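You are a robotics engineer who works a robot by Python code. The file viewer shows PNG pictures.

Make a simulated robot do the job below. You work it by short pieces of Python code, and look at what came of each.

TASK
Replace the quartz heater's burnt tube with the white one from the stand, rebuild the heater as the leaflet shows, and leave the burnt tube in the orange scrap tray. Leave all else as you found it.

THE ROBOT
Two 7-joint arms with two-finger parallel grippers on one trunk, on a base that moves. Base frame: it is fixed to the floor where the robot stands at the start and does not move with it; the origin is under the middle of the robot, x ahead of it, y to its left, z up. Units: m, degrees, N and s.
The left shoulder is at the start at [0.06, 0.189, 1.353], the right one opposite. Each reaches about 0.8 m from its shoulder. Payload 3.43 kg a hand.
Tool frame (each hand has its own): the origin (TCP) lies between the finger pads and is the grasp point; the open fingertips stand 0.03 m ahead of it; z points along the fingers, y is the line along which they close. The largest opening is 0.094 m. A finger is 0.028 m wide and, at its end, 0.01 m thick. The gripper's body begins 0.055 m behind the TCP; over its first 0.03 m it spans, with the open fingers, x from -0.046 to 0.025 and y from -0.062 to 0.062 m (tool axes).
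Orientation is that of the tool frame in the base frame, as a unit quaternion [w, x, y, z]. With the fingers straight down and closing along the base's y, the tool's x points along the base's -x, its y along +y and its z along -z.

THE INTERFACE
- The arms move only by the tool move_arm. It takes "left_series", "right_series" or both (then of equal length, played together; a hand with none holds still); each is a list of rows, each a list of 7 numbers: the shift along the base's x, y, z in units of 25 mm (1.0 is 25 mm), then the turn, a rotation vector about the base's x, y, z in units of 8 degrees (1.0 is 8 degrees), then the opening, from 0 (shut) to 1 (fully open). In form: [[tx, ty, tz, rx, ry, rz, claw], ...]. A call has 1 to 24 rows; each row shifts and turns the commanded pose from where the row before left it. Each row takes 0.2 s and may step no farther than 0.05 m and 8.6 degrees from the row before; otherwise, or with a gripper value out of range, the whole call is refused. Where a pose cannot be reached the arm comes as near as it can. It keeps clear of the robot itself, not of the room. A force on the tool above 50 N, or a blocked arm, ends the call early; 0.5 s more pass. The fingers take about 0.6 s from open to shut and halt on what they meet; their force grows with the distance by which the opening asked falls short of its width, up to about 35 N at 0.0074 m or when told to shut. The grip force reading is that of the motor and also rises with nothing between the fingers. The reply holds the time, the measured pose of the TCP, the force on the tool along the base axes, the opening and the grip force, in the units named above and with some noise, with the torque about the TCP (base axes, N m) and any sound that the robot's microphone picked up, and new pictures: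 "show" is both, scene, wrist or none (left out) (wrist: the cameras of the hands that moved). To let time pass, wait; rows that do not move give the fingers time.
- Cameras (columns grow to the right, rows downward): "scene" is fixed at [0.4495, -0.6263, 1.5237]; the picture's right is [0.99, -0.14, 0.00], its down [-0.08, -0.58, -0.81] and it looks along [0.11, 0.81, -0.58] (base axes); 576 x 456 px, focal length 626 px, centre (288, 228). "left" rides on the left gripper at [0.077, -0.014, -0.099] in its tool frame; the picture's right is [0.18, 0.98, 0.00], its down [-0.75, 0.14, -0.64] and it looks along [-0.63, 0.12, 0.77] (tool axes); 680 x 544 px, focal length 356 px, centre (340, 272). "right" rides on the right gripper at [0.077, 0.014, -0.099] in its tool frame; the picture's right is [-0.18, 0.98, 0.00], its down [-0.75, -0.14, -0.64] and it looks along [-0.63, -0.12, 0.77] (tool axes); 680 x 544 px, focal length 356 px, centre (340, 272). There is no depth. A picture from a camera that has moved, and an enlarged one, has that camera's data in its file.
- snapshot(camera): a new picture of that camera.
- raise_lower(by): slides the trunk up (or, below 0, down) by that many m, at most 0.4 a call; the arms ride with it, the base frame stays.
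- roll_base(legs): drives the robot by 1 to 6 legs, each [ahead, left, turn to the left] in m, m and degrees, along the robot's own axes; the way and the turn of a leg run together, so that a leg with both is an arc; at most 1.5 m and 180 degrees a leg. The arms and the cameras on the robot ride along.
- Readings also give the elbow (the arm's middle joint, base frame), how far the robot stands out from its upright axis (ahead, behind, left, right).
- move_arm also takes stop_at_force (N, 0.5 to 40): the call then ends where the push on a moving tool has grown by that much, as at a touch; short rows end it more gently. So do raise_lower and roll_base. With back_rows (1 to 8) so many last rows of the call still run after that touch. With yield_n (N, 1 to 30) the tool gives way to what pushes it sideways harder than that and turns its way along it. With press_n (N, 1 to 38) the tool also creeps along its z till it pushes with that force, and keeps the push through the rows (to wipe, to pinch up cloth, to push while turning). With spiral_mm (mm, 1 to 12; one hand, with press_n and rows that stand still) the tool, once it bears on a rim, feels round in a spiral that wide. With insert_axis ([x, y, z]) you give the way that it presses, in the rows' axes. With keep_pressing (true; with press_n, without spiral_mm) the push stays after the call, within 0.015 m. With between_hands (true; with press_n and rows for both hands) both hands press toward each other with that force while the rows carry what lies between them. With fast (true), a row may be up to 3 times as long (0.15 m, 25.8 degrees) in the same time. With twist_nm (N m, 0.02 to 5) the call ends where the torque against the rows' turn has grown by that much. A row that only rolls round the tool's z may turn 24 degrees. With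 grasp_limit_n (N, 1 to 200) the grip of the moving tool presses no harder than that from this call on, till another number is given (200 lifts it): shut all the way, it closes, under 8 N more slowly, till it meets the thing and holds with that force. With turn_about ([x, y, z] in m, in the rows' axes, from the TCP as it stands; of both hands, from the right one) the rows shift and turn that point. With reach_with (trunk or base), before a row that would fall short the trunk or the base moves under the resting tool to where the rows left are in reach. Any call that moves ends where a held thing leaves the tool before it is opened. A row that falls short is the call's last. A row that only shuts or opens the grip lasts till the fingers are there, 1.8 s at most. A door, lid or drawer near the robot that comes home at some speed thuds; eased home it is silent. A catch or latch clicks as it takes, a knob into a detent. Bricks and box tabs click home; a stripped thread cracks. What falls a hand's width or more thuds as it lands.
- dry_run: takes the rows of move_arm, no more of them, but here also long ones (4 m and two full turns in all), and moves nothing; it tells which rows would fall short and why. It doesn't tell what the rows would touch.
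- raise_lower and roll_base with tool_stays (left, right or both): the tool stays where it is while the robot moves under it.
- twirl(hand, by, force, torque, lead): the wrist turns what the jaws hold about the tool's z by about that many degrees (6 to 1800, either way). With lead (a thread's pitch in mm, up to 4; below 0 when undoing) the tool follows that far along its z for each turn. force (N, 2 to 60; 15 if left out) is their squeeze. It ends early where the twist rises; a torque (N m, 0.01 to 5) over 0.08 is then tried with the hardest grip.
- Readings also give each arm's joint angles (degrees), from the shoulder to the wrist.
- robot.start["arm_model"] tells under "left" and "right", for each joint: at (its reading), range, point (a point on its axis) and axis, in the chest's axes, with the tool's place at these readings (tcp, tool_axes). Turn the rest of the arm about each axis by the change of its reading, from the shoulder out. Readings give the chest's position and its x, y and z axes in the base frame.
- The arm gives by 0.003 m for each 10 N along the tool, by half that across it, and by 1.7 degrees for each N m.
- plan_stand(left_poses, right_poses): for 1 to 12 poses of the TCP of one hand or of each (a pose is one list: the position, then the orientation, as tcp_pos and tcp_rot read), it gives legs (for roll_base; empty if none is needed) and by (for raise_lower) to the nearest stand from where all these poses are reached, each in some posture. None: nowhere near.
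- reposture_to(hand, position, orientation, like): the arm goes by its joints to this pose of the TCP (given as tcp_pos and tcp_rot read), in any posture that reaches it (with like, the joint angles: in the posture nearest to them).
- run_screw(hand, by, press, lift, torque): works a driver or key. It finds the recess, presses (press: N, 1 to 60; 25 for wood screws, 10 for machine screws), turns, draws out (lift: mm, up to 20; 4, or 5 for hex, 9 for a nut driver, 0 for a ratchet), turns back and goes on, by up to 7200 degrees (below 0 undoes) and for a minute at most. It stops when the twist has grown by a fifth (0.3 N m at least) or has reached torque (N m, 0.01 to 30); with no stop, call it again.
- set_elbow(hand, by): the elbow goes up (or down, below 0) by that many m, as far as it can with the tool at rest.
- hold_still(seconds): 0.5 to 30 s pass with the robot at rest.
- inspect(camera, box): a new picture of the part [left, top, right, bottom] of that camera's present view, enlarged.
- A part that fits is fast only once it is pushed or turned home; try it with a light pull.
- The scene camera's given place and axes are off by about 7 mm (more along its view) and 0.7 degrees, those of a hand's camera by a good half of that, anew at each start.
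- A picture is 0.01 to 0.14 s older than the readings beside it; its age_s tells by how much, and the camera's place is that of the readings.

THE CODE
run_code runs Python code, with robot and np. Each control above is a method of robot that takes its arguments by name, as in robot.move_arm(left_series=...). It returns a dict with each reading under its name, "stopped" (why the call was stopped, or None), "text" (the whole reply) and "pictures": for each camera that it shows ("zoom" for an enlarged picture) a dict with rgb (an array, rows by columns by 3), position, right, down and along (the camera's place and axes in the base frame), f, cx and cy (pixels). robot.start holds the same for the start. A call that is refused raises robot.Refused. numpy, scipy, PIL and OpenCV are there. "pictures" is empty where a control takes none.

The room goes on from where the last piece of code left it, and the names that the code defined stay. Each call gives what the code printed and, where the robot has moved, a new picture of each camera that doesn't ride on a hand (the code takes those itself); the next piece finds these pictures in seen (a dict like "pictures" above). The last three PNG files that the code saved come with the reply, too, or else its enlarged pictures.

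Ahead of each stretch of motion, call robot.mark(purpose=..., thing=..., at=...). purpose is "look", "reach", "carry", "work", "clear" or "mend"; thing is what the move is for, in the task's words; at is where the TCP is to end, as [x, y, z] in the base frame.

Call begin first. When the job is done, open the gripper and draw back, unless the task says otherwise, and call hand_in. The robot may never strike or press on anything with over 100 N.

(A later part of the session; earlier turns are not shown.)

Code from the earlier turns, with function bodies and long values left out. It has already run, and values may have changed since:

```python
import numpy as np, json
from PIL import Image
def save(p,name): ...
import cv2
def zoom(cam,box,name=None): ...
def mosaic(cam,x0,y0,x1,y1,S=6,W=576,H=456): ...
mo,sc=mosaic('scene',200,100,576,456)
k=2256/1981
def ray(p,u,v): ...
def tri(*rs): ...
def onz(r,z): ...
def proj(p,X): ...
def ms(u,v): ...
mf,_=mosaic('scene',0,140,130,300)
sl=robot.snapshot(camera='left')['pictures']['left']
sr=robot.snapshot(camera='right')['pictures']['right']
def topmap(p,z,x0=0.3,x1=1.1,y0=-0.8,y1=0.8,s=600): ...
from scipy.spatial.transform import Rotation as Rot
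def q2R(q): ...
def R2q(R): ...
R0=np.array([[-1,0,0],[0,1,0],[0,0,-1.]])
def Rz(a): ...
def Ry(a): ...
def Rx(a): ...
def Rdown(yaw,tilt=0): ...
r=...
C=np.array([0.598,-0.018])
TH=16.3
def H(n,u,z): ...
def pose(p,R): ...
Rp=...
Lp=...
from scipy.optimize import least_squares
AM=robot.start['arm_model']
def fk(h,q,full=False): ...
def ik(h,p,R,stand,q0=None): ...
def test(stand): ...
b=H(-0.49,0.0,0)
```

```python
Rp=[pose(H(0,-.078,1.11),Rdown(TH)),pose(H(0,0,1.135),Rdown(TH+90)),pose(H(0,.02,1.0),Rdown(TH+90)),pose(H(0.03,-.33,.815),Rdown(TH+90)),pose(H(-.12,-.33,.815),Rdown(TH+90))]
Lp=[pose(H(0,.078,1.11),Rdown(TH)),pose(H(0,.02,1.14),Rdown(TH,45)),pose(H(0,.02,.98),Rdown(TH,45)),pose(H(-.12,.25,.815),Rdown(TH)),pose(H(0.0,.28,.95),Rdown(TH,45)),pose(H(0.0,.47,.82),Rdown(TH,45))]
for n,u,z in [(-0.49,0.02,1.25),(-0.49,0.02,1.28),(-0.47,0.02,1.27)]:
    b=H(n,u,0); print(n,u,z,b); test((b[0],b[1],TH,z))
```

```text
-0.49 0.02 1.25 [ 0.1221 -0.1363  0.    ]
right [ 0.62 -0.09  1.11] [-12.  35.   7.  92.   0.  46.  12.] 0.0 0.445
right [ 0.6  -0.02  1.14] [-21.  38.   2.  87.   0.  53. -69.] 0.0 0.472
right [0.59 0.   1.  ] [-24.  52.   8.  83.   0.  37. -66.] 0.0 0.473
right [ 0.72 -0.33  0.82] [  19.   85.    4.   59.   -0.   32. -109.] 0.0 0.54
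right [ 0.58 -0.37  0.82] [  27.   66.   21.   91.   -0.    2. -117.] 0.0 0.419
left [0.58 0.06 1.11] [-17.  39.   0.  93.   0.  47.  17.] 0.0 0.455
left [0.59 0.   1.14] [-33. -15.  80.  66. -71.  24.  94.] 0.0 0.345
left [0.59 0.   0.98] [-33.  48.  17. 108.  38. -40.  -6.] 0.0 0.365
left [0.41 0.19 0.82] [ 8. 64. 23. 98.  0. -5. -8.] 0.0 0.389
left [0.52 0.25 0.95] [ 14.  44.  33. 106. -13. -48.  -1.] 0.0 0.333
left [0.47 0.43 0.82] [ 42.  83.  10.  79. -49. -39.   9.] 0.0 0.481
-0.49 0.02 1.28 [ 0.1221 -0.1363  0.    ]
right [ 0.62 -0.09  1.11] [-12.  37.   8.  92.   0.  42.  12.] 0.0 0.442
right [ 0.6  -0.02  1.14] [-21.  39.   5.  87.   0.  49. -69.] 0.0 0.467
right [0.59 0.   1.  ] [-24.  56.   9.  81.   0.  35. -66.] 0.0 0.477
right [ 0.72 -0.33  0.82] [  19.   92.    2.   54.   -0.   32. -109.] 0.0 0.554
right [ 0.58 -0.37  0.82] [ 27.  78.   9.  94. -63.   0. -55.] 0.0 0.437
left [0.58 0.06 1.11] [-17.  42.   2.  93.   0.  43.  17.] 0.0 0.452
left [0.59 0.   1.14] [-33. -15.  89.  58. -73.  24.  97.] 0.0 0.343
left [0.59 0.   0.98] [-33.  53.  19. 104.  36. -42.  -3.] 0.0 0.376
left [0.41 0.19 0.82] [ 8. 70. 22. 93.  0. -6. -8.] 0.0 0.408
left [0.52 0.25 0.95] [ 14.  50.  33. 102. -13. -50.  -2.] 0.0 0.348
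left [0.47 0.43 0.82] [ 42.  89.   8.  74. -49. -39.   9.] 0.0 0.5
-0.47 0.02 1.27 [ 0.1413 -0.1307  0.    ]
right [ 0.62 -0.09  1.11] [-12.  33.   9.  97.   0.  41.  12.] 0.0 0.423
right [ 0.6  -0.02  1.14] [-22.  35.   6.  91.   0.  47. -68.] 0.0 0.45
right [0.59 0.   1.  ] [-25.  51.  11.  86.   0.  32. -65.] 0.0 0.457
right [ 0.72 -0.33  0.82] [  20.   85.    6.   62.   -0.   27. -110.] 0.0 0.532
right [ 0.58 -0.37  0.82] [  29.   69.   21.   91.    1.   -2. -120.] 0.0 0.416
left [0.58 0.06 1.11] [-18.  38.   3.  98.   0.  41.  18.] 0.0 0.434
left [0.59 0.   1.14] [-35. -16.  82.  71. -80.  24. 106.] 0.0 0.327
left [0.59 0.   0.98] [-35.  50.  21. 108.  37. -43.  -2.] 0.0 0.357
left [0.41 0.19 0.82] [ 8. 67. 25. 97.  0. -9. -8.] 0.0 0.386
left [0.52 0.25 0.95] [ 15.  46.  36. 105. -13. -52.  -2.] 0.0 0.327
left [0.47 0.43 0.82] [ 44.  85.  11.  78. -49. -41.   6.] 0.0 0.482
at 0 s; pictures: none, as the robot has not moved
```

```python
SIZE={'scene':(576,456),'left':(680,544),'right':(680,544)}
def big(cam,box=None,S=3):
    """stitched picture; cx,cy in pixel-index convention"""
    W,Hh=SIZE[cam]
    base=robot.snapshot(camera=cam)['pictures'][cam]
    x0,y0,x1,y1=box or (0,0,W,Hh)
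    out=np.zeros((int((y1-y0)*S),int((x1-x0)*S),3),np.uint8)
    tw,th=W/S,Hh/S
    xs=np.linspace(x0,max(x0,x1-tw),max(1,int(np.ceil((x1-x0-tw)/(tw-3)-1e-6))+1)); ys=np.linspace(y0,max(y0,y1-th),max(1,int(np.ceil((y1-y0-th)/(th-3)-1e-6))+1))
    F=base['f']*S; CX=(base['cx']-x0)*S-0.5; CY=(base['cy']-y0)*S-0.5
    for yy in ys:
        for xx in xs:
            xx=min(xx,W-tw); yy=min(yy,Hh-th)
            p=zoom(cam,[float(xx),float(yy),float(xx+tw),float(yy+th)])
            a=F/p['f']
            M=np.array([[a,0,CX-a*(p['cx']-0.5)],[0,a,CY-a*(p['cy']-0.5)]])
            w=cv2.warpAffine(np.asarray(p['rgb']),M,(out.shape[1],out.shape[0]),flags=cv2.INTER_CUBIC,borderMode=cv2.BORDER_REPLICATE)
            m=cv2.warpAffine(np.ones(p['rgb'].shape[:2],np.uint8)*255,M,(out.shape[1],out.shape[0]))>100
            out[m]=w[m]
    d={k_:np.array(base[k_],float) for k_ in('position','right','down','along')}
    d.update(rgb=out,f=F,cx=CX,cy=CY,cam=cam)
    return d
V={}
V['s0']=big('scene',None,4); V['l0']=big('left',(0,0,680,400),4); V['r0']=big('right',(0,0,680,440),4)
for v in V: V[v]['st']=robot.start
robot.mark(purpose='reach',thing='quartz heater',at=[0.453,-0.195,1.13])
r=robot.roll_base(legs=[[0.087,-0.152,16.0]]); print(r['text'])
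r=robot.raise_lower(by=-0.08); print(r['text']); ST=r
```

```text
clock: 2.0
left_tcp_pos: [0.3928, 0.0678, 1.2771]
left_tcp_rot: [-0.001, -0.138, 0.99, 0.001]
left_ft_force: [-0.1, -0.1, 0.3]
left_wrist_torque: [0.02, 0.02, -0.03]
left_gripper_width: 0.094
left_grasp_force: 0.0
left_joint angles: [-14.3, 4.7, 4.4, 129.6, 0.0, 41.4, 14.3]
left_elbow: [0.1839, 0.0644, 1.6622]
right_tcp_pos: [0.4552, -0.1977, 1.2102]
right_tcp_rot: [-0.002, -0.138, 0.99, 0.0]
right_ft_force: [-0.3, 0.2, 0.9]
right_wrist_torque: [0.0, 0.0, 0.0]
right_gripper_width: 0.0939
right_grasp_force: 0.1
right_joint angles: [-8.4, 5.2, 17.6, 131.2, 0.1, 26.1, 8.3]
right_elbow: [0.3125, -0.2576, 1.6441]
trunk travel left (down, up): [-0.925, 0.065]
robot x, y, heading: [0.103, -0.1376, 15.8]
stands out: [0.38, 0.262, 0.267, 0.265]
chest position: [0.1089, -0.1375, 1.3533]
chest axes: [[0.9621, 0.2726, -0.0017], [-0.2726, 0.9621, 0.0011], [0.002, -0.0006, 1.0]]
clock: 3.6
left_tcp_pos: [0.3916, 0.0693, 1.1959]
left_tcp_rot: [0.0, -0.138, 0.99, 0.0]
left_ft_force: [-0.1, -1.2, 0.0]
left_wrist_torque: [0.03, -0.03, 0.06]
left_gripper_width: 0.094
left_grasp_force: 0.1
left_joint angles: [-14.3, 4.8, 4.6, 129.7, 0.0, 40.8, 14.3]
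left_elbow: [0.185, 0.0611, 1.5852]
right_tcp_pos: [0.4528, -0.1967, 1.1314]
right_tcp_rot: [-0.001, -0.138, 0.99, -0.001]
right_ft_force: [-0.6, -0.3, -0.1]
right_wrist_torque: [0.01, -0.03, -0.01]
right_gripper_width: 0.0939
right_grasp_force: 0.0
right_joint angles: [-8.5, 5.5, 18.0, 131.1, 0.0, 25.5, 8.4]
right_elbow: [0.3159, -0.2567, 1.5661]
trunk travel left (down, up): [-0.845, 0.145]
robot x, y, heading: [0.1029, -0.1375, 15.8]
stands out: [0.379, 0.262, 0.269, 0.263]
chest position: [0.107, -0.1378, 1.2757]
chest axes: [[0.9621, 0.2727, -0.0008], [-0.2727, 0.9621, 0.0], [0.0007, 0.0002, 1.0]]
at 4 s; pictures: scene, 114_zoom.png, 115_zoom.png, 116_zoom.png
```

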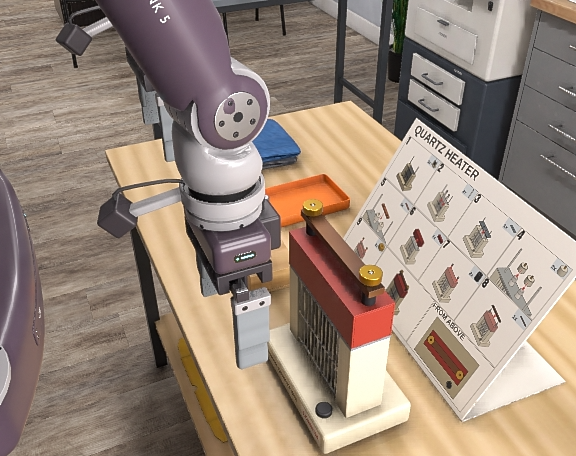

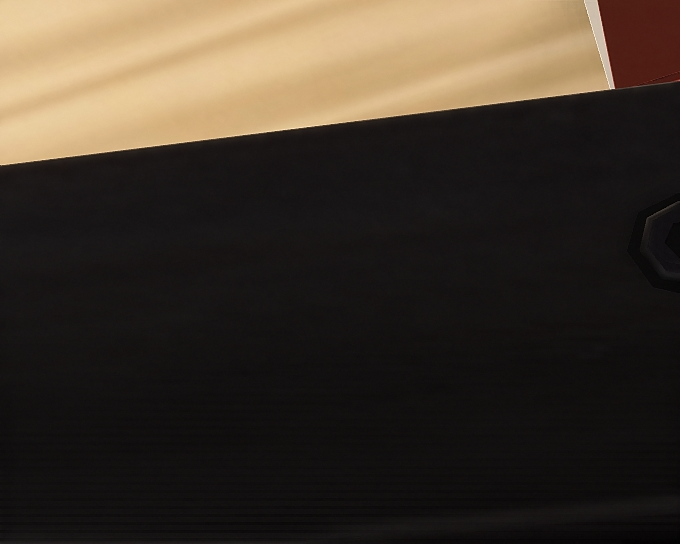

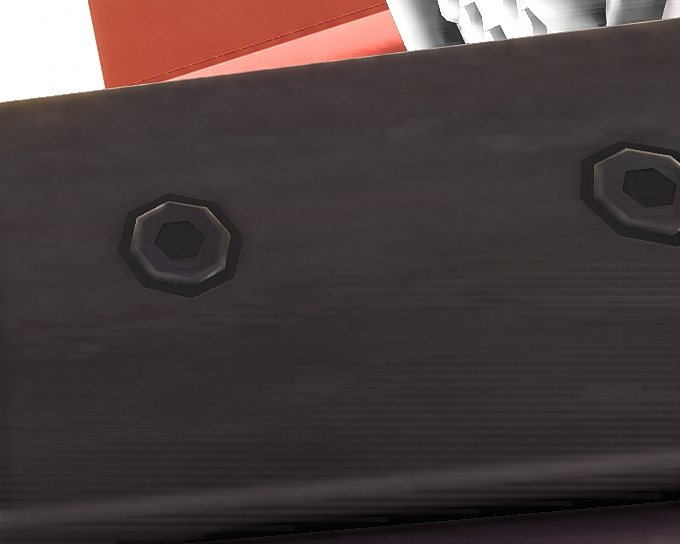

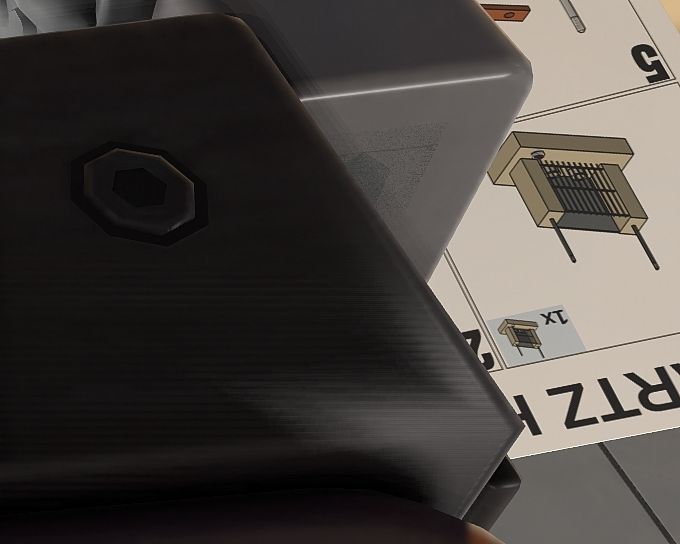

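```python
V['l1']=big('left',(0,0,680,400),4); V['r1']=big('right',(0,0,680,440),4); V['s1']=big('scene',(80,150,300,380),6)
for v in ('l1','r1','s1'): V[v]['st']=ST
def camR(p): return np.array([p['right'],p['down'],p['along']]).T
for v in ('l0','l1','r0','r1'):
    p=V[v]; h=p['cam']; Rt=q2R(p['st'][h+'_tcp_rot']); t=np.array(p['st'][h+'_tcp_pos'])
    print(v,Rt.T@(p['position']-t),(Rt.T@camR(p)).T.ravel())
    Image.fromarray(p['rgb']).save(v+'.jpg',quality=92)
def small(p,name,w=1360):
    im=Image.fromarray(p['rgb']); im.resize((w,int(im.height*w/im.width)),Image.LANCZOS).save(name)
small(V['l1'],'a.png'); small(V['r1'],'b.png'); small(V['s1'],'c.png',1320)
```

```text
l0 [ 0.0752 -0.0146 -0.0989] [ 0.1847  0.9828  0.003  -0.7557  0.1439 -0.639  -0.6284  0.1158  0.7692]
l1 [ 0.0766 -0.0143 -0.1   ] [ 0.1835  0.9829 -0.0002 -0.7534  0.1405 -0.6423 -0.6313  0.1179  0.7664]
r0 [ 0.0761  0.0117 -0.0996] [-0.1834  0.983   0.0027 -0.7538 -0.1389 -0.6423 -0.631  -0.1198  0.7665]
r1 [ 0.0783  0.0135 -0.0988] [-0.185   0.9827 -0.0013 -0.7532 -0.1427 -0.6421 -0.6311 -0.1179  0.7666]
at 4 s; pictures: a.png, b.png, c.png
```

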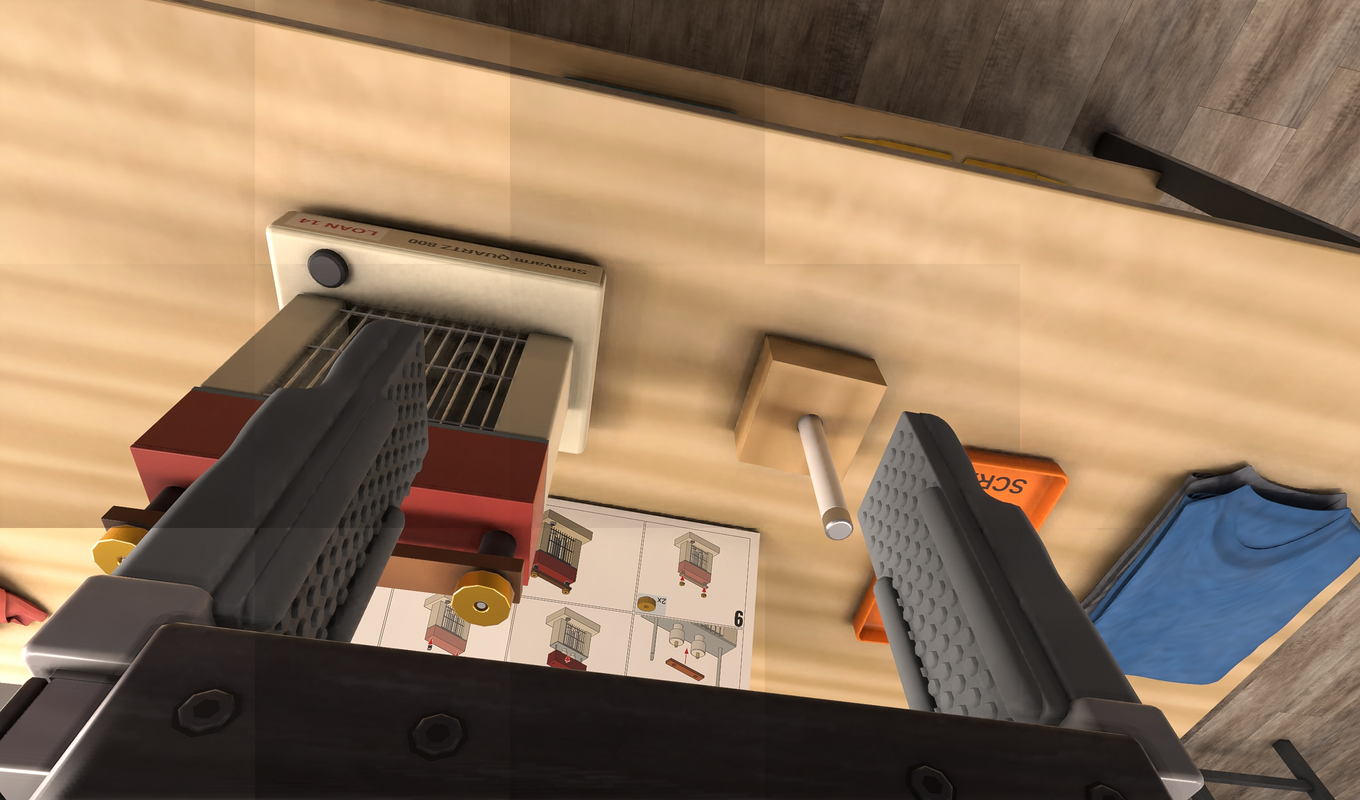

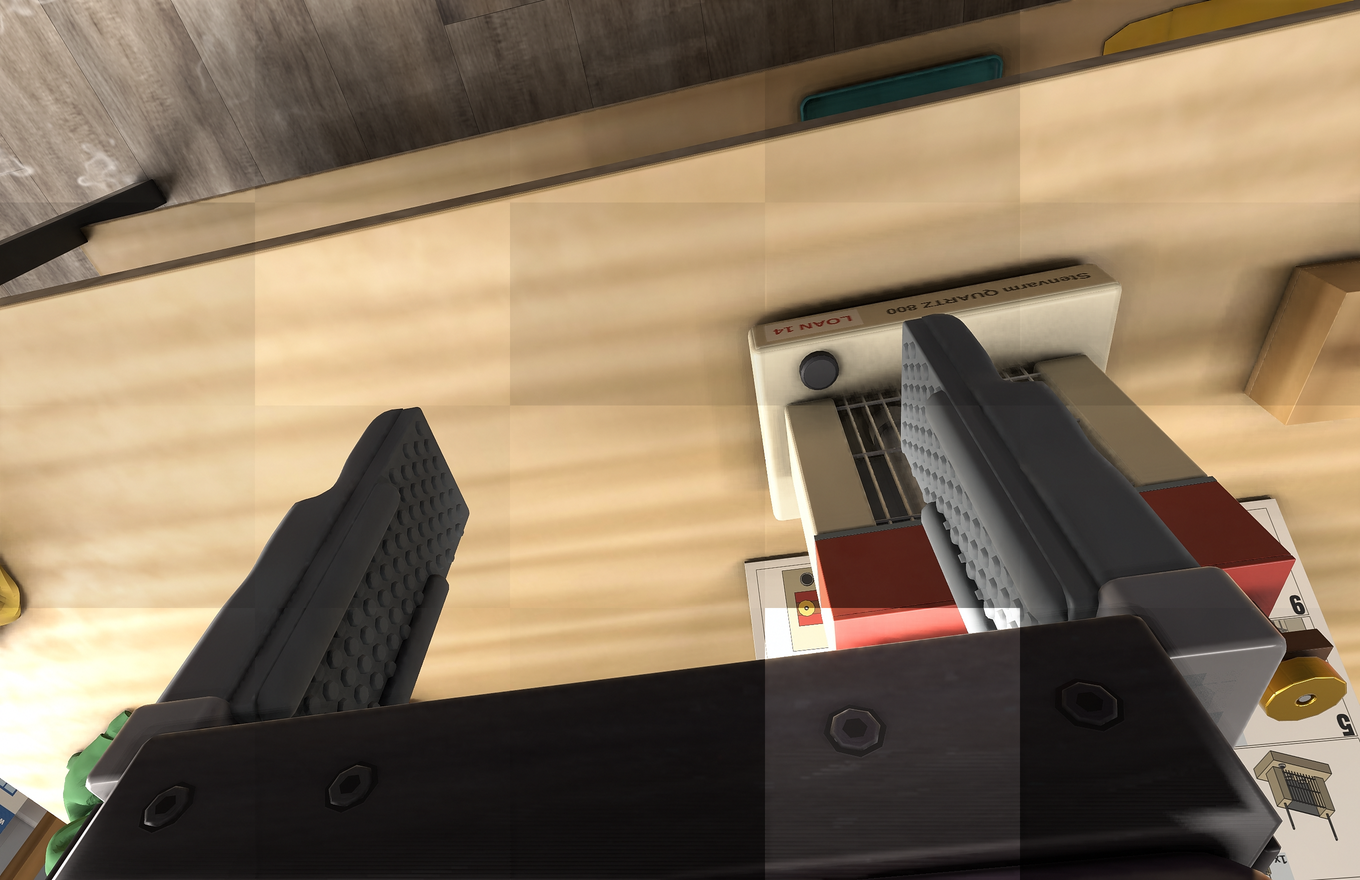

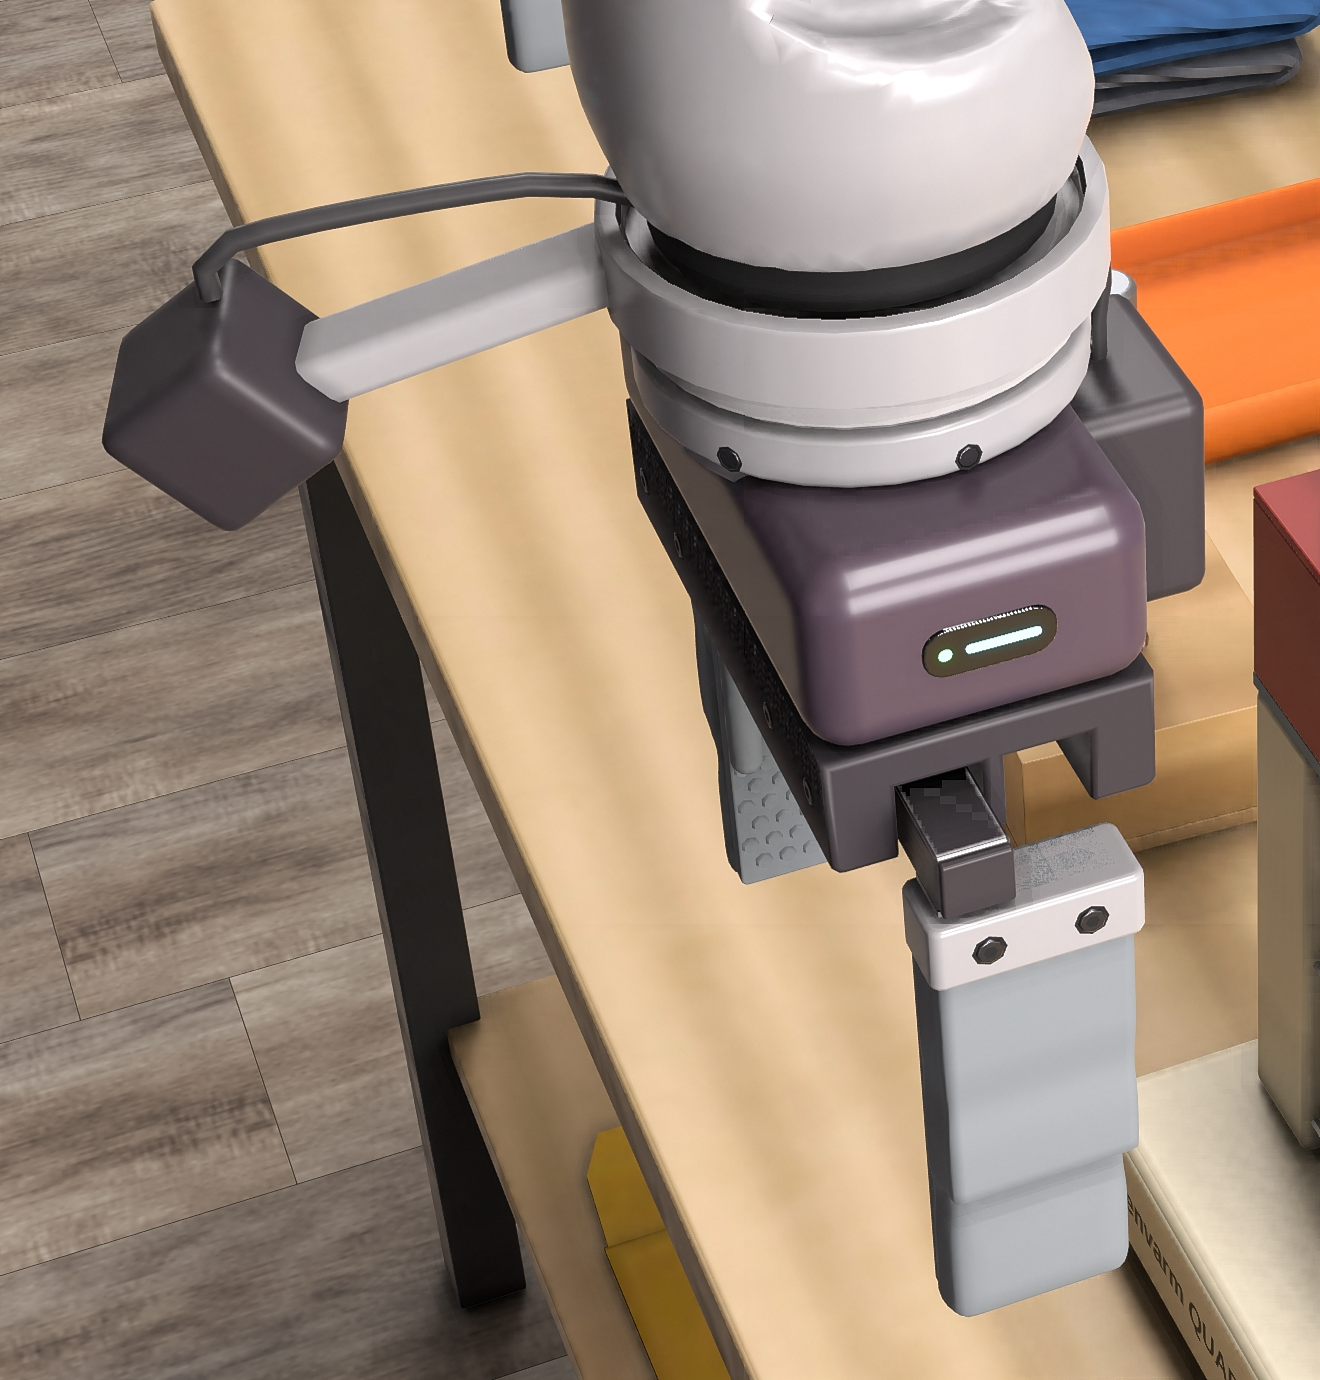

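```python
def projN(p,X):
    v=X-p['position']; z=v@p['along']; z=np.where(z<1e-3,1e-3,z)
    return np.stack([p['cx']+p['f']*(v@p['right'])/z,p['cy']+p['f']*(v@p['down'])/z],-1)
def rectify(p,pl_):
    o,e1,e2,w,h,res=pl_
    a,b=np.meshgrid(np.arange(int(w/res))*res,np.arange(int(h/res))*res)
    X=o+a[...,None]*e1+b[...,None]*e2
    uv=projN(p,X).astype(np.float32)
    return cv2.remap(p['rgb'],uv[...,0],uv[...,1],cv2.INTER_LINEAR)
BL=np.array([0.654,0.285,0.7855]); BR=tri(ms(1380,1692),ray(V['r1'],745*2,562*2))[0]
print(BR); BR[2]=BL[2]
e1=(BR-BL)/np.linalg.norm(BR-BL)
o_,d_=ms(1141,97); TL=o_+d_*((BL-o_)@e1)/(d_@e1); print(TL,np.linalg.norm(TL-BL),np.linalg.norm(BR-BL))
e2=(BL-TL)/np.linalg.norm(BL-TL)
PL_leaf=(TL-0.02*e1-0.02*e2,e1,e2,0.46,0.38,0.0003)
ims=[rectify(V[v],PL_leaf) for v in ('s0','l0','r0','l1','r1')]
Image.fromarray(np.vstack([np.hstack(ims[:3]),np.hstack(ims[3:]+[ims[0]*0])])).resize((1800,990)).save('a.png')
```

```text
[ 0.7647 -0.1119  0.787 ]
[0.8089 0.3282 1.0452] 0.30541976393984427 0.41202105969550246
at 4 s; pictures: a.png
```

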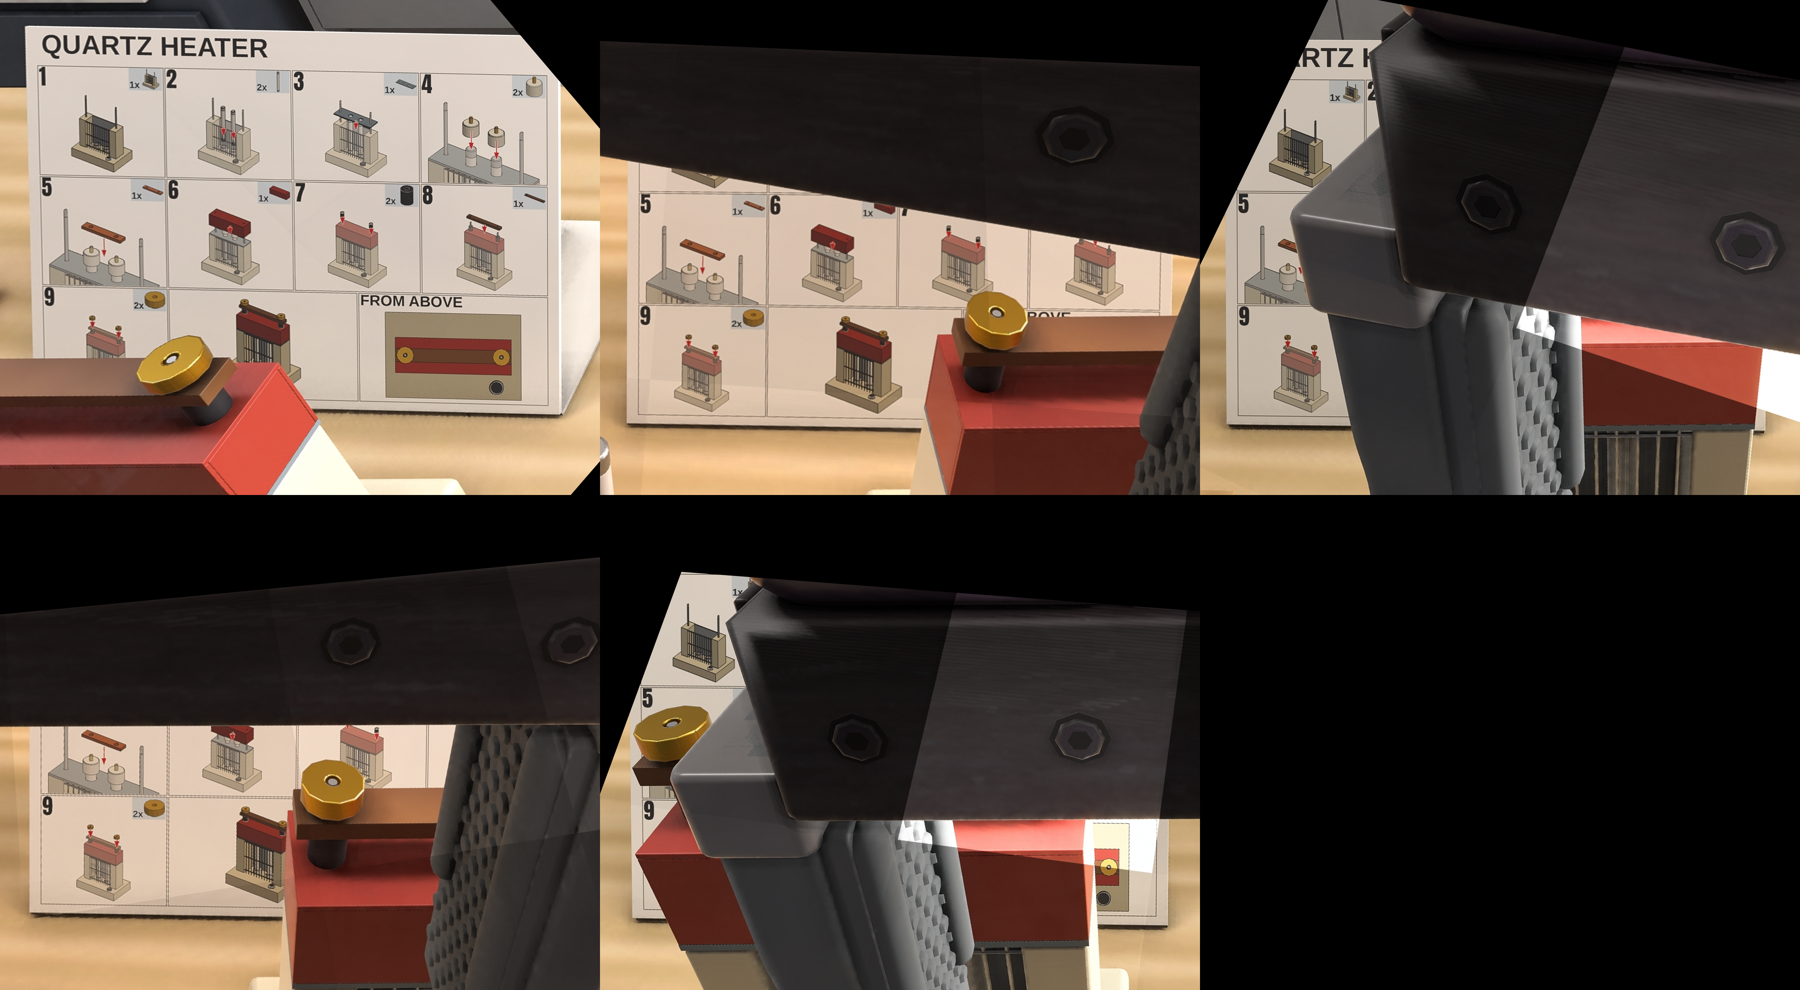

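```python
import itertools
COR={'scene':np.zeros(6),'left':np.zeros(6),'right':np.zeros(6)}
def cor(p,c=None,cam=None):
    c=COR[cam or p['cam']] if c is None else c
    Rc=camR(p); U,_,Vt=np.linalg.svd(Rc); Rc=U@Vt
    R=Rc@Rot.from_rotvec(c[3:]).as_matrix()
    d=dict(p); d.update(position=np.array(p['position'])+Rc@c[:3],right=R[:,0],down=R[:,1],along=R[:,2]); return d
def raysN(p,uv):
    uv=np.atleast_2d(uv)
    d=p['along']+np.outer((uv[:,0]-p['cx'])/p['f'],p['right'])+np.outer((uv[:,1]-p['cy'])/p['f'],p['down'])
    return d/np.linalg.norm(d,axis=1)[:,None]
sift=cv2.SIFT_create(6000,contrastThreshold=0.02)
def prep(im):
    g=cv2.cvtColor(im,cv2.COLOR_RGB2GRAY).astype(np.float32); g=cv2.GaussianBlur(g,(0,0),1.0)
    m=cv2.GaussianBlur(g,(0,0),12); return np.clip(128+200*(g-m)/(m+20),0,255).astype(np.uint8)
def match_plane(names,PL,pairs=None,maxd=0.03,minin=12):
    o,e1,e2,w,h,res=PL
    cs={v:cor(V[v]) for v in names}; G={v:prep(rectify(cs[v],PL)) for v in names}
    K={v:sift.detectAndCompute(G[v],None) for v in names}; out=[]
    for a,b in (pairs or itertools.combinations(names,2)):
        if K[a][1] is None or K[b][1] is None or len(K[a][0])<3 or len(K[b][0])<3: continue
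        mm=cv2.BFMatcher().knnMatch(K[a][1],K[b][1],k=2)
        P=np.array([[*K[a][0][m.queryIdx].pt,*K[b][0][m.trainIdx].pt] for m,n in mm if m.distance<0.8*n.distance]).reshape(-1,4)
        P=P[np.linalg.norm(P[:,:2]-P[:,2:],axis=1)*res<maxd]
        if len(P)<minin: continue
        Hh,inl=cv2.findHomography(P[:,:2],P[:,2:],cv2.RANSAC,1.5)
        if Hh is None or inl.sum()<minin: continue
        P=P[inl.ravel()>0]
        if len(P)>120: P=P[np.random.RandomState(0).choice(len(P),120,replace=False)]
        f=lambda Q:o+Q[:,:1]*res*e1+Q[:,1:]*res*e2
        out.append((a,b,projN(cs[a],f(P[:,:2])),projN(cs[b],f(P[:,2:])))); print(a,b,len(P),end='; ')
    print(); return out
names=['s0','l0','r0','l1','r1']
PL_floor=(np.array([0.0,-1.2,0]),np.array([0,1.,0]),np.array([1.,0,0]),2.8,0.9,0.0012)
nH=Rz(TH)@[1,0,0]; uH=Rz(TH)@[0,1,0]; Z=np.array([0,0,1.])
PL_lab=(H(-0.072,0.13,0.83),-uH,-Z,0.26,0.06,0.0002)
PL_tray=(np.array([0.45,0.35,0.788]),np.array([0,1.,0]),np.array([1.,0,0]),0.2,0.15,0.0003)
PLS={'leaf':PL_leaf,'floor':PL_floor,'lab':PL_lab,'tray':PL_tray}
MT={k_:match_plane(names,PLS[k_],maxd=0.08 if k_=='floor' else 0.03) for k_ in PLS}
```

```text
s0 l0 120; s0 r0 120; s0 l1 120; s0 r1 120; l0 r0 120; l0 l1 120; l0 r1 23; r0 l1 109; r0 r1 120; l1 r1 13; 
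s0 l1 120; l0 r0 120; l0 l1 42; l0 r1 120; r0 r1 120; 
l0 r0 20; l0 l1 73; l0 r1 38; r0 l1 36; r0 r1 86; l1 r1 74; 
s0 l0 41; s0 l1 21; l0 l1 21;
at 4 s; pictures: none, as the robot has not moved
```

```python
def crop(v,X,half=60,sc_=4):
    p=cor(V[v]); c=np.round(projN(p,np.array(X))).astype(int)
    M=np.array([[sc_,0,-(c[0]-half)*sc_],[0,sc_,-(c[1]-half)*sc_]],float)
    return cv2.warpAffine(p['rgb'],M,(2*half*sc_,2*half*sc_),flags=cv2.INTER_CUBIC),c
MAN={}
VP={}   # per-view small pose corrections
def solveBA(pv=0.0,verbose=True):
    pk=list(MT); vs=sorted({v for k_ in pk for m in MT[k_] for v in m[:2]}|{v for m in MAN.values() for v in m})
    hv=[v for v in vs if V[v]['cam']!='scene'] if pv else []
    def unpack(x):
        c={'scene':x[0:6],'left':x[6:12],'right':x[12:18]}
        return c,x[18:18+3*len(pk)].reshape(-1,3),dict(zip(hv,x[18+3*len(pk):].reshape(-1,6)))
    def res(x,rep=False):
        c,pp,pvv=unpack(x); cs={v:cor(V[v],c[V[v]['cam']]+pvv.get(v,0)) for v in vs}; R=[]
        for k_,a3 in zip(pk,pp):
            o,e1,e2=PLS[k_][:3]; n=np.cross(e1,e2); n2=n+a3[0]*e1+a3[1]*e2; o2=o+a3[2]*n
            for a,b,ua,ub in MT[k_]:
                d=raysN(cs[a],ua); pa=cs[a]['position']; t=((o2-pa)@n2)/(d@n2); X=pa+d*t[:,None]
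                e=(projN(cs[b],X)-ub)/cs[b]['f']*1000/0.5
                if rep: print(k_,a,b,np.round(np.sqrt((e**2).mean())*0.5,2),end='; ')
                R.append(e.ravel()*min(1,np.sqrt(20/len(ua))))
        for nm,m in MAN.items():
            X,_=tri(*[ray(cs[v],*m[v]) for v in m])
            for v in m: R.append((projN(cs[v],X)-m[v])/cs[v]['f']*1000/0.5)
        R+= [c['scene']/np.array([.005,.005,.01,.009,.009,.009])]+[c[h]/np.array([.003,.003,.005,.005,.005,.005]) for h in('left','right')]
        R+= [pvv[v]/(pv*np.array([.001]*3+[.002]*3)) for v in hv]
        return np.concatenate(R)
    x0=np.r_[COR['scene'],COR['left'],COR['right'],np.zeros(3*len(pk)+6*len(hv))]
    s=least_squares(res,x0,x_scale=0.001,loss='soft_l1')
    c,pp,pvv=unpack(s.x)
    if verbose: res(s.x,True); print()
    sd=np.sqrt(np.diag(np.linalg.pinv(s.jac.T@s.jac)))
    for i,h in enumerate(c): print(h,np.round(c[h]*1000,1),'sd',np.round(sd[6*i:6*i+6]*1000,1)); COR[h]=c[h].copy()
    print('cost',s.cost,dict(zip(pk,np.round(pp,4))))
    for v in pvv: print(v,np.round(pvv[v]*1000,2))
solveBA(); solveBA(pv=1.0,verbose=True)
```

```text
leaf s0 l0 0.2; leaf s0 r0 0.28; leaf s0 l1 0.33; leaf s0 r1 0.36; leaf l0 r0 0.33; leaf l0 l1 0.41; leaf l0 r1 0.47; leaf r0 l1 0.29; leaf r0 r1 0.27; leaf l1 r1 4.34; floor s0 l1 0.44; floor l0 r0 0.54; floor l0 l1 5.02; floor l0 r1 0.74; floor r0 r1 0.63; lab l0 r0 0.33; lab l0 l1 0.25; lab l0 r1 0.28; lab r0 l1 0.42; lab r0 r1 0.43; lab l1 r1 0.25; tray s0 l0 0.48; tray s0 l1 0.32; tray l0 l1 0.88; 
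scene [  -0.3 -742.2 -529.9  -11.4   -2.8    0.3] sd [ 2.9 11.9  8.6  0.7  2.5  1.9]
left [   4.3  582.  -689.5   -3.4    8.8   -2.3] sd [ 1.1  9.6 11.2  0.4  2.   2.4]
right [   9.7  583.1 -687.8    1.3    2.1   -0.1] sd [ 0.9  9.6 11.2  0.3  2.1  2.4]
cost 1408.4690406521147 {'leaf': array([ 0.0169, -0.0302, -0.4447]), 'floor': array([-0.016 , -0.0039, -0.938 ]), 'lab': array([-0.0004, -0.0128,  0.0172]), 'tray': array([-0.006 ,  0.0028, -0.8909])}
leaf s0 l0 0.13; leaf s0 r0 0.21; leaf s0 l1 0.19; leaf s0 r1 0.23; leaf l0 r0 0.22; leaf l0 l1 0.2; leaf l0 r1 0.3; leaf r0 l1 0.17; leaf r0 r1 0.1; leaf l1 r1 4.18; floor s0 l1 0.35; floor l0 r0 0.37; floor l0 l1 4.54; floor l0 r1 0.62; floor r0 r1 0.46; lab l0 r0 0.16; lab l0 l1 0.2; lab l0 r1 0.24; lab r0 l1 0.16; lab r0 r1 0.16; lab l1 r1 0.19; tray s0 l0 0.11; tray s0 l1 0.21; tray l0 l1 0.49; 
scene [ -2.3  -1.9 -16.6 -11.3  -1.6   2.5] sd [3.2 3.1 6.4 3.3 3.3 3.1]
left [ 0.2 -1.1  0.  -2.3  6.9 -0.2] sd [2.1 2.2 3.3 3.3 3.6 3.2]
right [1.4 0.5 2.3 0.6 0.3 1.2] sd [2.7 2.1 3.2 3.2 3.4 3.2]
cost 258.2408267280766 {'leaf': array([ 0.0176, -0.0297,  0.0083]), 'floor': array([0.0002, 0.0005, 0.0032]), 'lab': array([ 0.0009, -0.0108,  0.0022]), 'tray': array([-0.0014,  0.0032,  0.0161])}
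l0 [ 0.02  0.51  0.84 -1.62  0.69  0.56]
l1 [-0.   -0.7  -0.83  1.05 -0.01 -0.6 ]
r0 [ 0.05  0.01 -0.56  0.3  -0.31  0.49]
r1 [ 0.09  0.05  0.69 -0.19  0.36 -0.3 ]
at 4 s; pictures: none, as the robot has not moved
```

```python
MT['leaf']=[m for m in MT['leaf'] if m[:2]!=('l1','r1')]
MT['floor']=[m for m in MT['floor'] if m[:2]!=('l0','l1')]
for h in COR: COR[h]=np.zeros(6)
solveBA(pv=0.3)
def nomcam(h):
    s=1 if h=='left' else -1
    a=np.array([-0.6312,0.1179*s,0.7666]); a/=np.linalg.norm(a); r_=np.cross([0,0,-1.],a); r_/=np.linalg.norm(r_)
    return np.array([0.077,-0.0144*s,-0.099]),np.array([r_,np.cross(a,r_),a]).T
print(nomcam('left'))
def toolpose(p,h=None):
    t,Rn=nomcam(h or p['cam']); Rc=camR(p); U,_,Vt=np.linalg.svd(Rc); R=U@Vt@Rn.T
    return np.array(p['position'])-R@t,R
for v in ('l0','l1','r0','r1'):
    t,R=toolpose(V[v]); h=V[v]['cam']; print(v,t,V[v]['st'][h+'_tcp_pos'],Rot.from_matrix(R@R0.T).as_rotvec(degrees=True))
def tiles(items,name,cols=4):
    ims=[]
    for v,X,half,s_,pts in items:
        im,c=crop(v,X,half,s_); p=cor(V[v])
        for P in pts:
            q=(projN(p,np.array(P))-c+half)*s_; cv2.drawMarker(im,(int(round(q[0])),int(round(q[1]))),(0,255,0),cv2.MARKER_CROSS,9,1)
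        cv2.putText(im,v,(4,14),0,0.5,(255,255,0),1); ims.append(im)
    while len(ims)%cols: ims.append(ims[0]*0)
    Image.fromarray(np.vstack([np.hstack(ims[i:i+cols]) for i in range(0,len(ims),cols)])).save(name)
it=[]
for v,w,hh in (('l0',0.094,'l0'),('r0',0.094,'r0'),('s0',0.094,'r0'),('s1',0.094,'r1')):
    t,R=toolpose(V[hh])
    for sy in (-1,1):
        pts=[t+R@[sx*0.014,sy*(w/2+d),0.03] for sx in(-1,1) for d in (0,0.01)]
        it.append((v,t+R@[0,sy*(w/2),0.03],200,1,pts))
tiles(it,'a.png')
```

```text
leaf s0 l0 0.13; leaf s0 r0 0.21; leaf s0 l1 0.19; leaf s0 r1 0.22; leaf l0 r0 0.22; leaf l0 l1 0.2; leaf l0 r1 0.3; leaf r0 l1 0.17; leaf r0 r1 0.11; floor s0 l1 0.35; floor l0 r0 0.37; floor l0 r1 0.62; floor r0 r1 0.46; lab l0 r0 0.17; lab l0 l1 0.2; lab l0 r1 0.24; lab r0 l1 0.16; lab r0 r1 0.15; lab l1 r1 0.19; tray s0 l0 0.11; tray s0 l1 0.21; tray l0 l1 0.49; 
scene [ -1.9  -2.9 -14.9 -11.7  -2.7   3.2] sd [2.9 2.9 6.2 2.5 2.8 2.4]
left [ 1.3 -1.   0.4 -1.4  7.8 -0.5] sd [1.8 2.  3.2 2.5 2.7 2.7]
right [2.7 0.4 2.5 1.6 0.8 0.8] sd [2.7 2.  3.1 2.1 2.7 2.7]
cost 130.39423873561606 {'leaf': array([ 0.0172, -0.0284,  0.0082]), 'floor': array([-0.001 , -0.0017, -0.0003]), 'lab': array([ 0.0004, -0.0097,  0.0019]), 'tray': array([-0.0019,  0.0016,  0.0159])}
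l0 [ 0.01  0.35  0.75 -1.71  0.29  0.46]
l1 [ 0.   -0.39 -0.73  1.34 -0.22 -0.47]
r0 [-0.09 -0.07 -0.64  0.26 -0.39  0.28]
r1 [ 0.12  0.07  0.77 -0.23  0.41 -0.27]
(array([ 0.077 , -0.0144, -0.099 ]), array([[ 0.1836, -0.7536, -0.6312],
       [ 0.983 ,  0.1408,  0.1179],
       [ 0.    , -0.6421,  0.7666]]))
l0 [0.329  0.1204 1.2771] [0.3276, 0.1209, 1.2775] [-0.0955  0.0848  0.0617]
l1 [0.3919 0.0695 1.1969] [0.3916, 0.0693, 1.1959] [ 0.0141 -0.0096 15.8633]
r0 [ 0.3168 -0.1531  1.2107] [0.3159, -0.1501, 1.2101] [-0.0379  0.0167  0.011 ]
r1 [ 0.4518 -0.1979  1.1312] [0.4528, -0.1967, 1.1314] [-0.0414  0.1138 15.7883]
at 4 s; pictures: a.png
```

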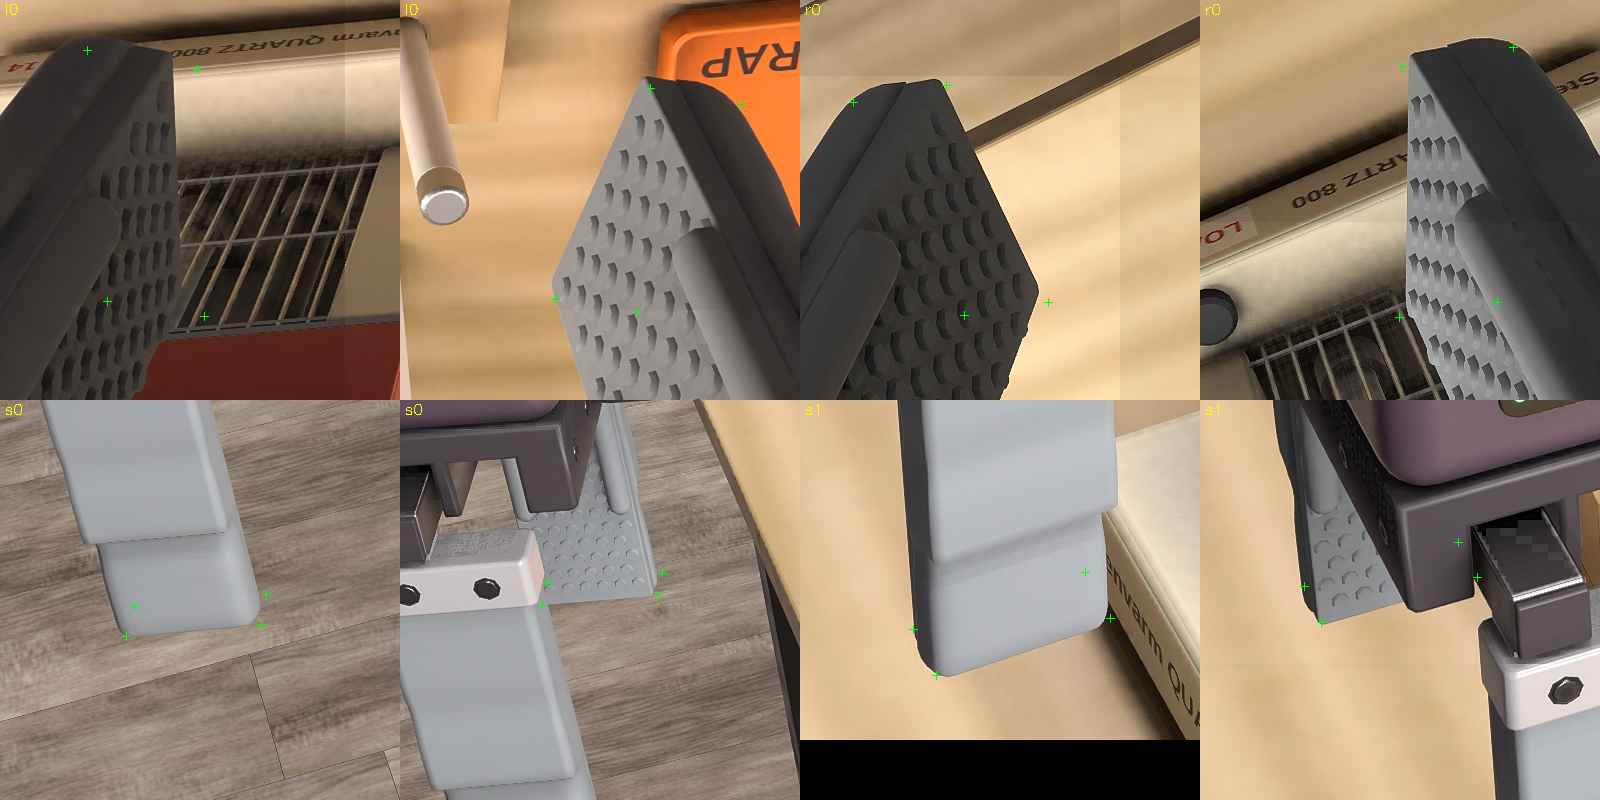

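```python
it=[];CC={}
for v in ('l1','r1'):
    t,R=toolpose(V[v])
    for sy in (-1,1):
        for sx in (1,-1):
            X=t+R@[sx*0.014,sy*0.048,0.03]; it.append((v,X,50,4,[])); CC[v,sx,sy]=crop(v,X,50,4)[1]
tiles(it,'a.png')
for i in range(4):
    r=robot.hold_still(seconds=0.5); p=robot.snapshot(camera='right')['pictures']['right']; t,R=toolpose(p,'right')
    print(r['right_tcp_pos'],r['right_tcp_rot'],t,Rot.from_matrix(R@R0.T).as_rotvec(degrees=True),r['right_ft_force'],r['chest position'])
```

```text
[0.4509, -0.1968, 1.1308] [-0.001, -0.138, 0.99, -0.001] [ 0.4511 -0.1982  1.1312] [-0.0105  0.1168 15.7839] [0.4, -0.2, 0.8] [0.107, -0.1379, 1.2757]
[0.451, -0.1968, 1.1307] [-0.001, -0.138, 0.99, -0.001] [ 0.4512 -0.1982  1.1312] [-0.0221  0.1216 15.7822] [-0.6, -0.5, -0.2] [0.1071, -0.1379, 1.2757]
[0.451, -0.1968, 1.1307] [-0.001, -0.138, 0.99, -0.001] [ 0.4512 -0.1982  1.1311] [-0.0221  0.1216 15.7822] [-0.4, 0.8, 0.2] [0.1071, -0.1379, 1.2757]
[0.451, -0.1968, 1.1307] [-0.001, -0.138, 0.99, -0.001] [ 0.4512 -0.1982  1.1311] [-0.0221  0.1216 15.7822] [0.2, -0.4, 0.7] [0.1071, -0.1379, 1.2757]
at 6 s; pictures: scene, a.png
```

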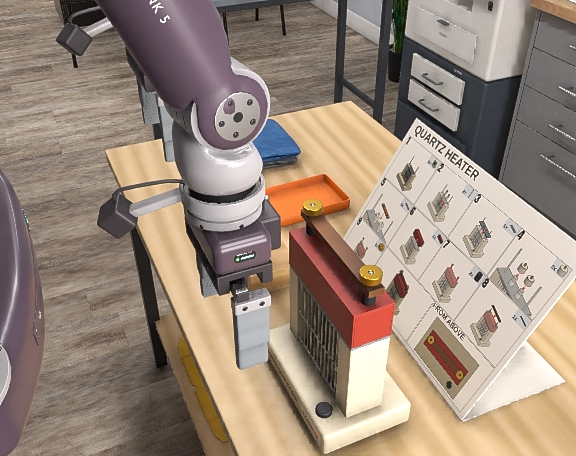

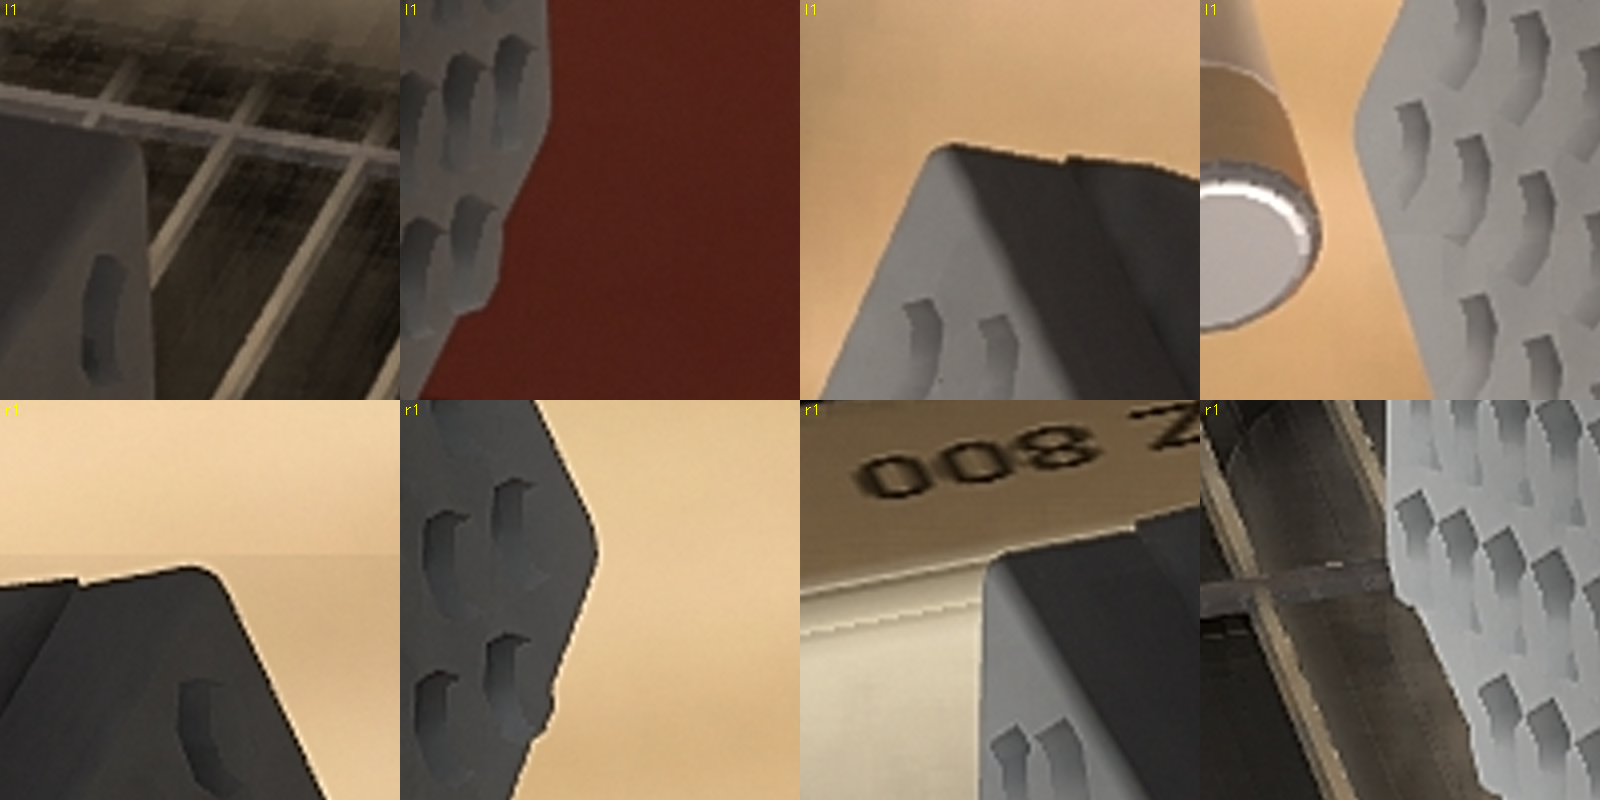

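```python
pk_={('l1',1,-1):(143,143),('l1',-1,-1):(152,120),('l1',1,1):(138,141),('l1',-1,1):(150,130),('r1',1,-1):(211,162),('r1',-1,-1):(203,147),('r1',1,1):(183,156),('r1',-1,1):(188,150)}
FING={k_:CC[k_]-50+np.array(v)/4 for k_,v in pk_.items()}
def fin_res(c,g):
    R=[]
    for (v,sx,sy),uv in FING.items():
        t,Rt=toolpose(V[v]); p=cor(V[v],c[V[v]['cam']])
        R.append((projN(p,t+Rt@[sx*g[0],sy*g[1],g[2]])-uv)/2.5)
    return np.concatenate(R+[(g-[0.0135,0.0478,0.030])/[0.001,0.001,0.0005]])
def f(x):
    c={'left':x[:6],'right':x[6:12]}
    return np.r_[fin_res(c,x[12:]),x[:12]/np.tile([.003,.003,.005,.005,.005,.005],2)]
s=least_squares(f,np.r_[np.zeros(12),0.0135,0.0478,0.03],x_scale=0.001); print(s.x*1000,np.round(s.fun,1))
it=[]
nutL=tri(ray(cor(V['l1']),481*2,605*2),ray(cor(V['r1']),1305*2,700*2))[0]; print(nutL)
hFL=tri(ray(cor(V['l1']),536*2,503*2),ray(cor(V['r1']),1295*2,560*2))[0]
hFR=tri(ray(cor(V['l1']),131*2,447*2),ray(cor(V['r1']),836*2,620*2))[0]; print(hFL,hFR)
nutR=onz(ray(cor(V['s0']),(200+901*k/6)*4,(100+907*k/6)*4),nutL[2]); print(nutR)
PT={'nutL':nutL,'hFL':hFL,'hFR':hFR}
CC2={}
for nm in PT:
    for v in names:
        it.append((v,PT[nm],40,4,[])); CC2[nm,v]=crop(v,PT[nm],40,4)[1]
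tiles(it,'a.png',5)
```

```text
[ 3.655   0.8145  0.3349 -1.0336  1.8833 -1.5618  2.9258  1.4407  2.212
  0.0376  0.3271  0.9896 13.732  47.8703 30.0207] [ 0.  -0.4  0.2  0.6 -0.2 -0.2  0.2  0.1  0.  -0.  -0.1  0.   0.2  0.5
 -0.1 -0.5  0.2  0.1  0.   1.2  0.3  0.1 -0.2  0.4 -0.3  1.   0.5  0.4
  0.   0.1  0.2]
[0.5765 0.0604 1.0546]
[0.5454 0.0693 1.0062] [ 0.5973 -0.1121  1.0073]
[ 0.6198 -0.0898  1.0546]
at 6 s; pictures: a.png
```

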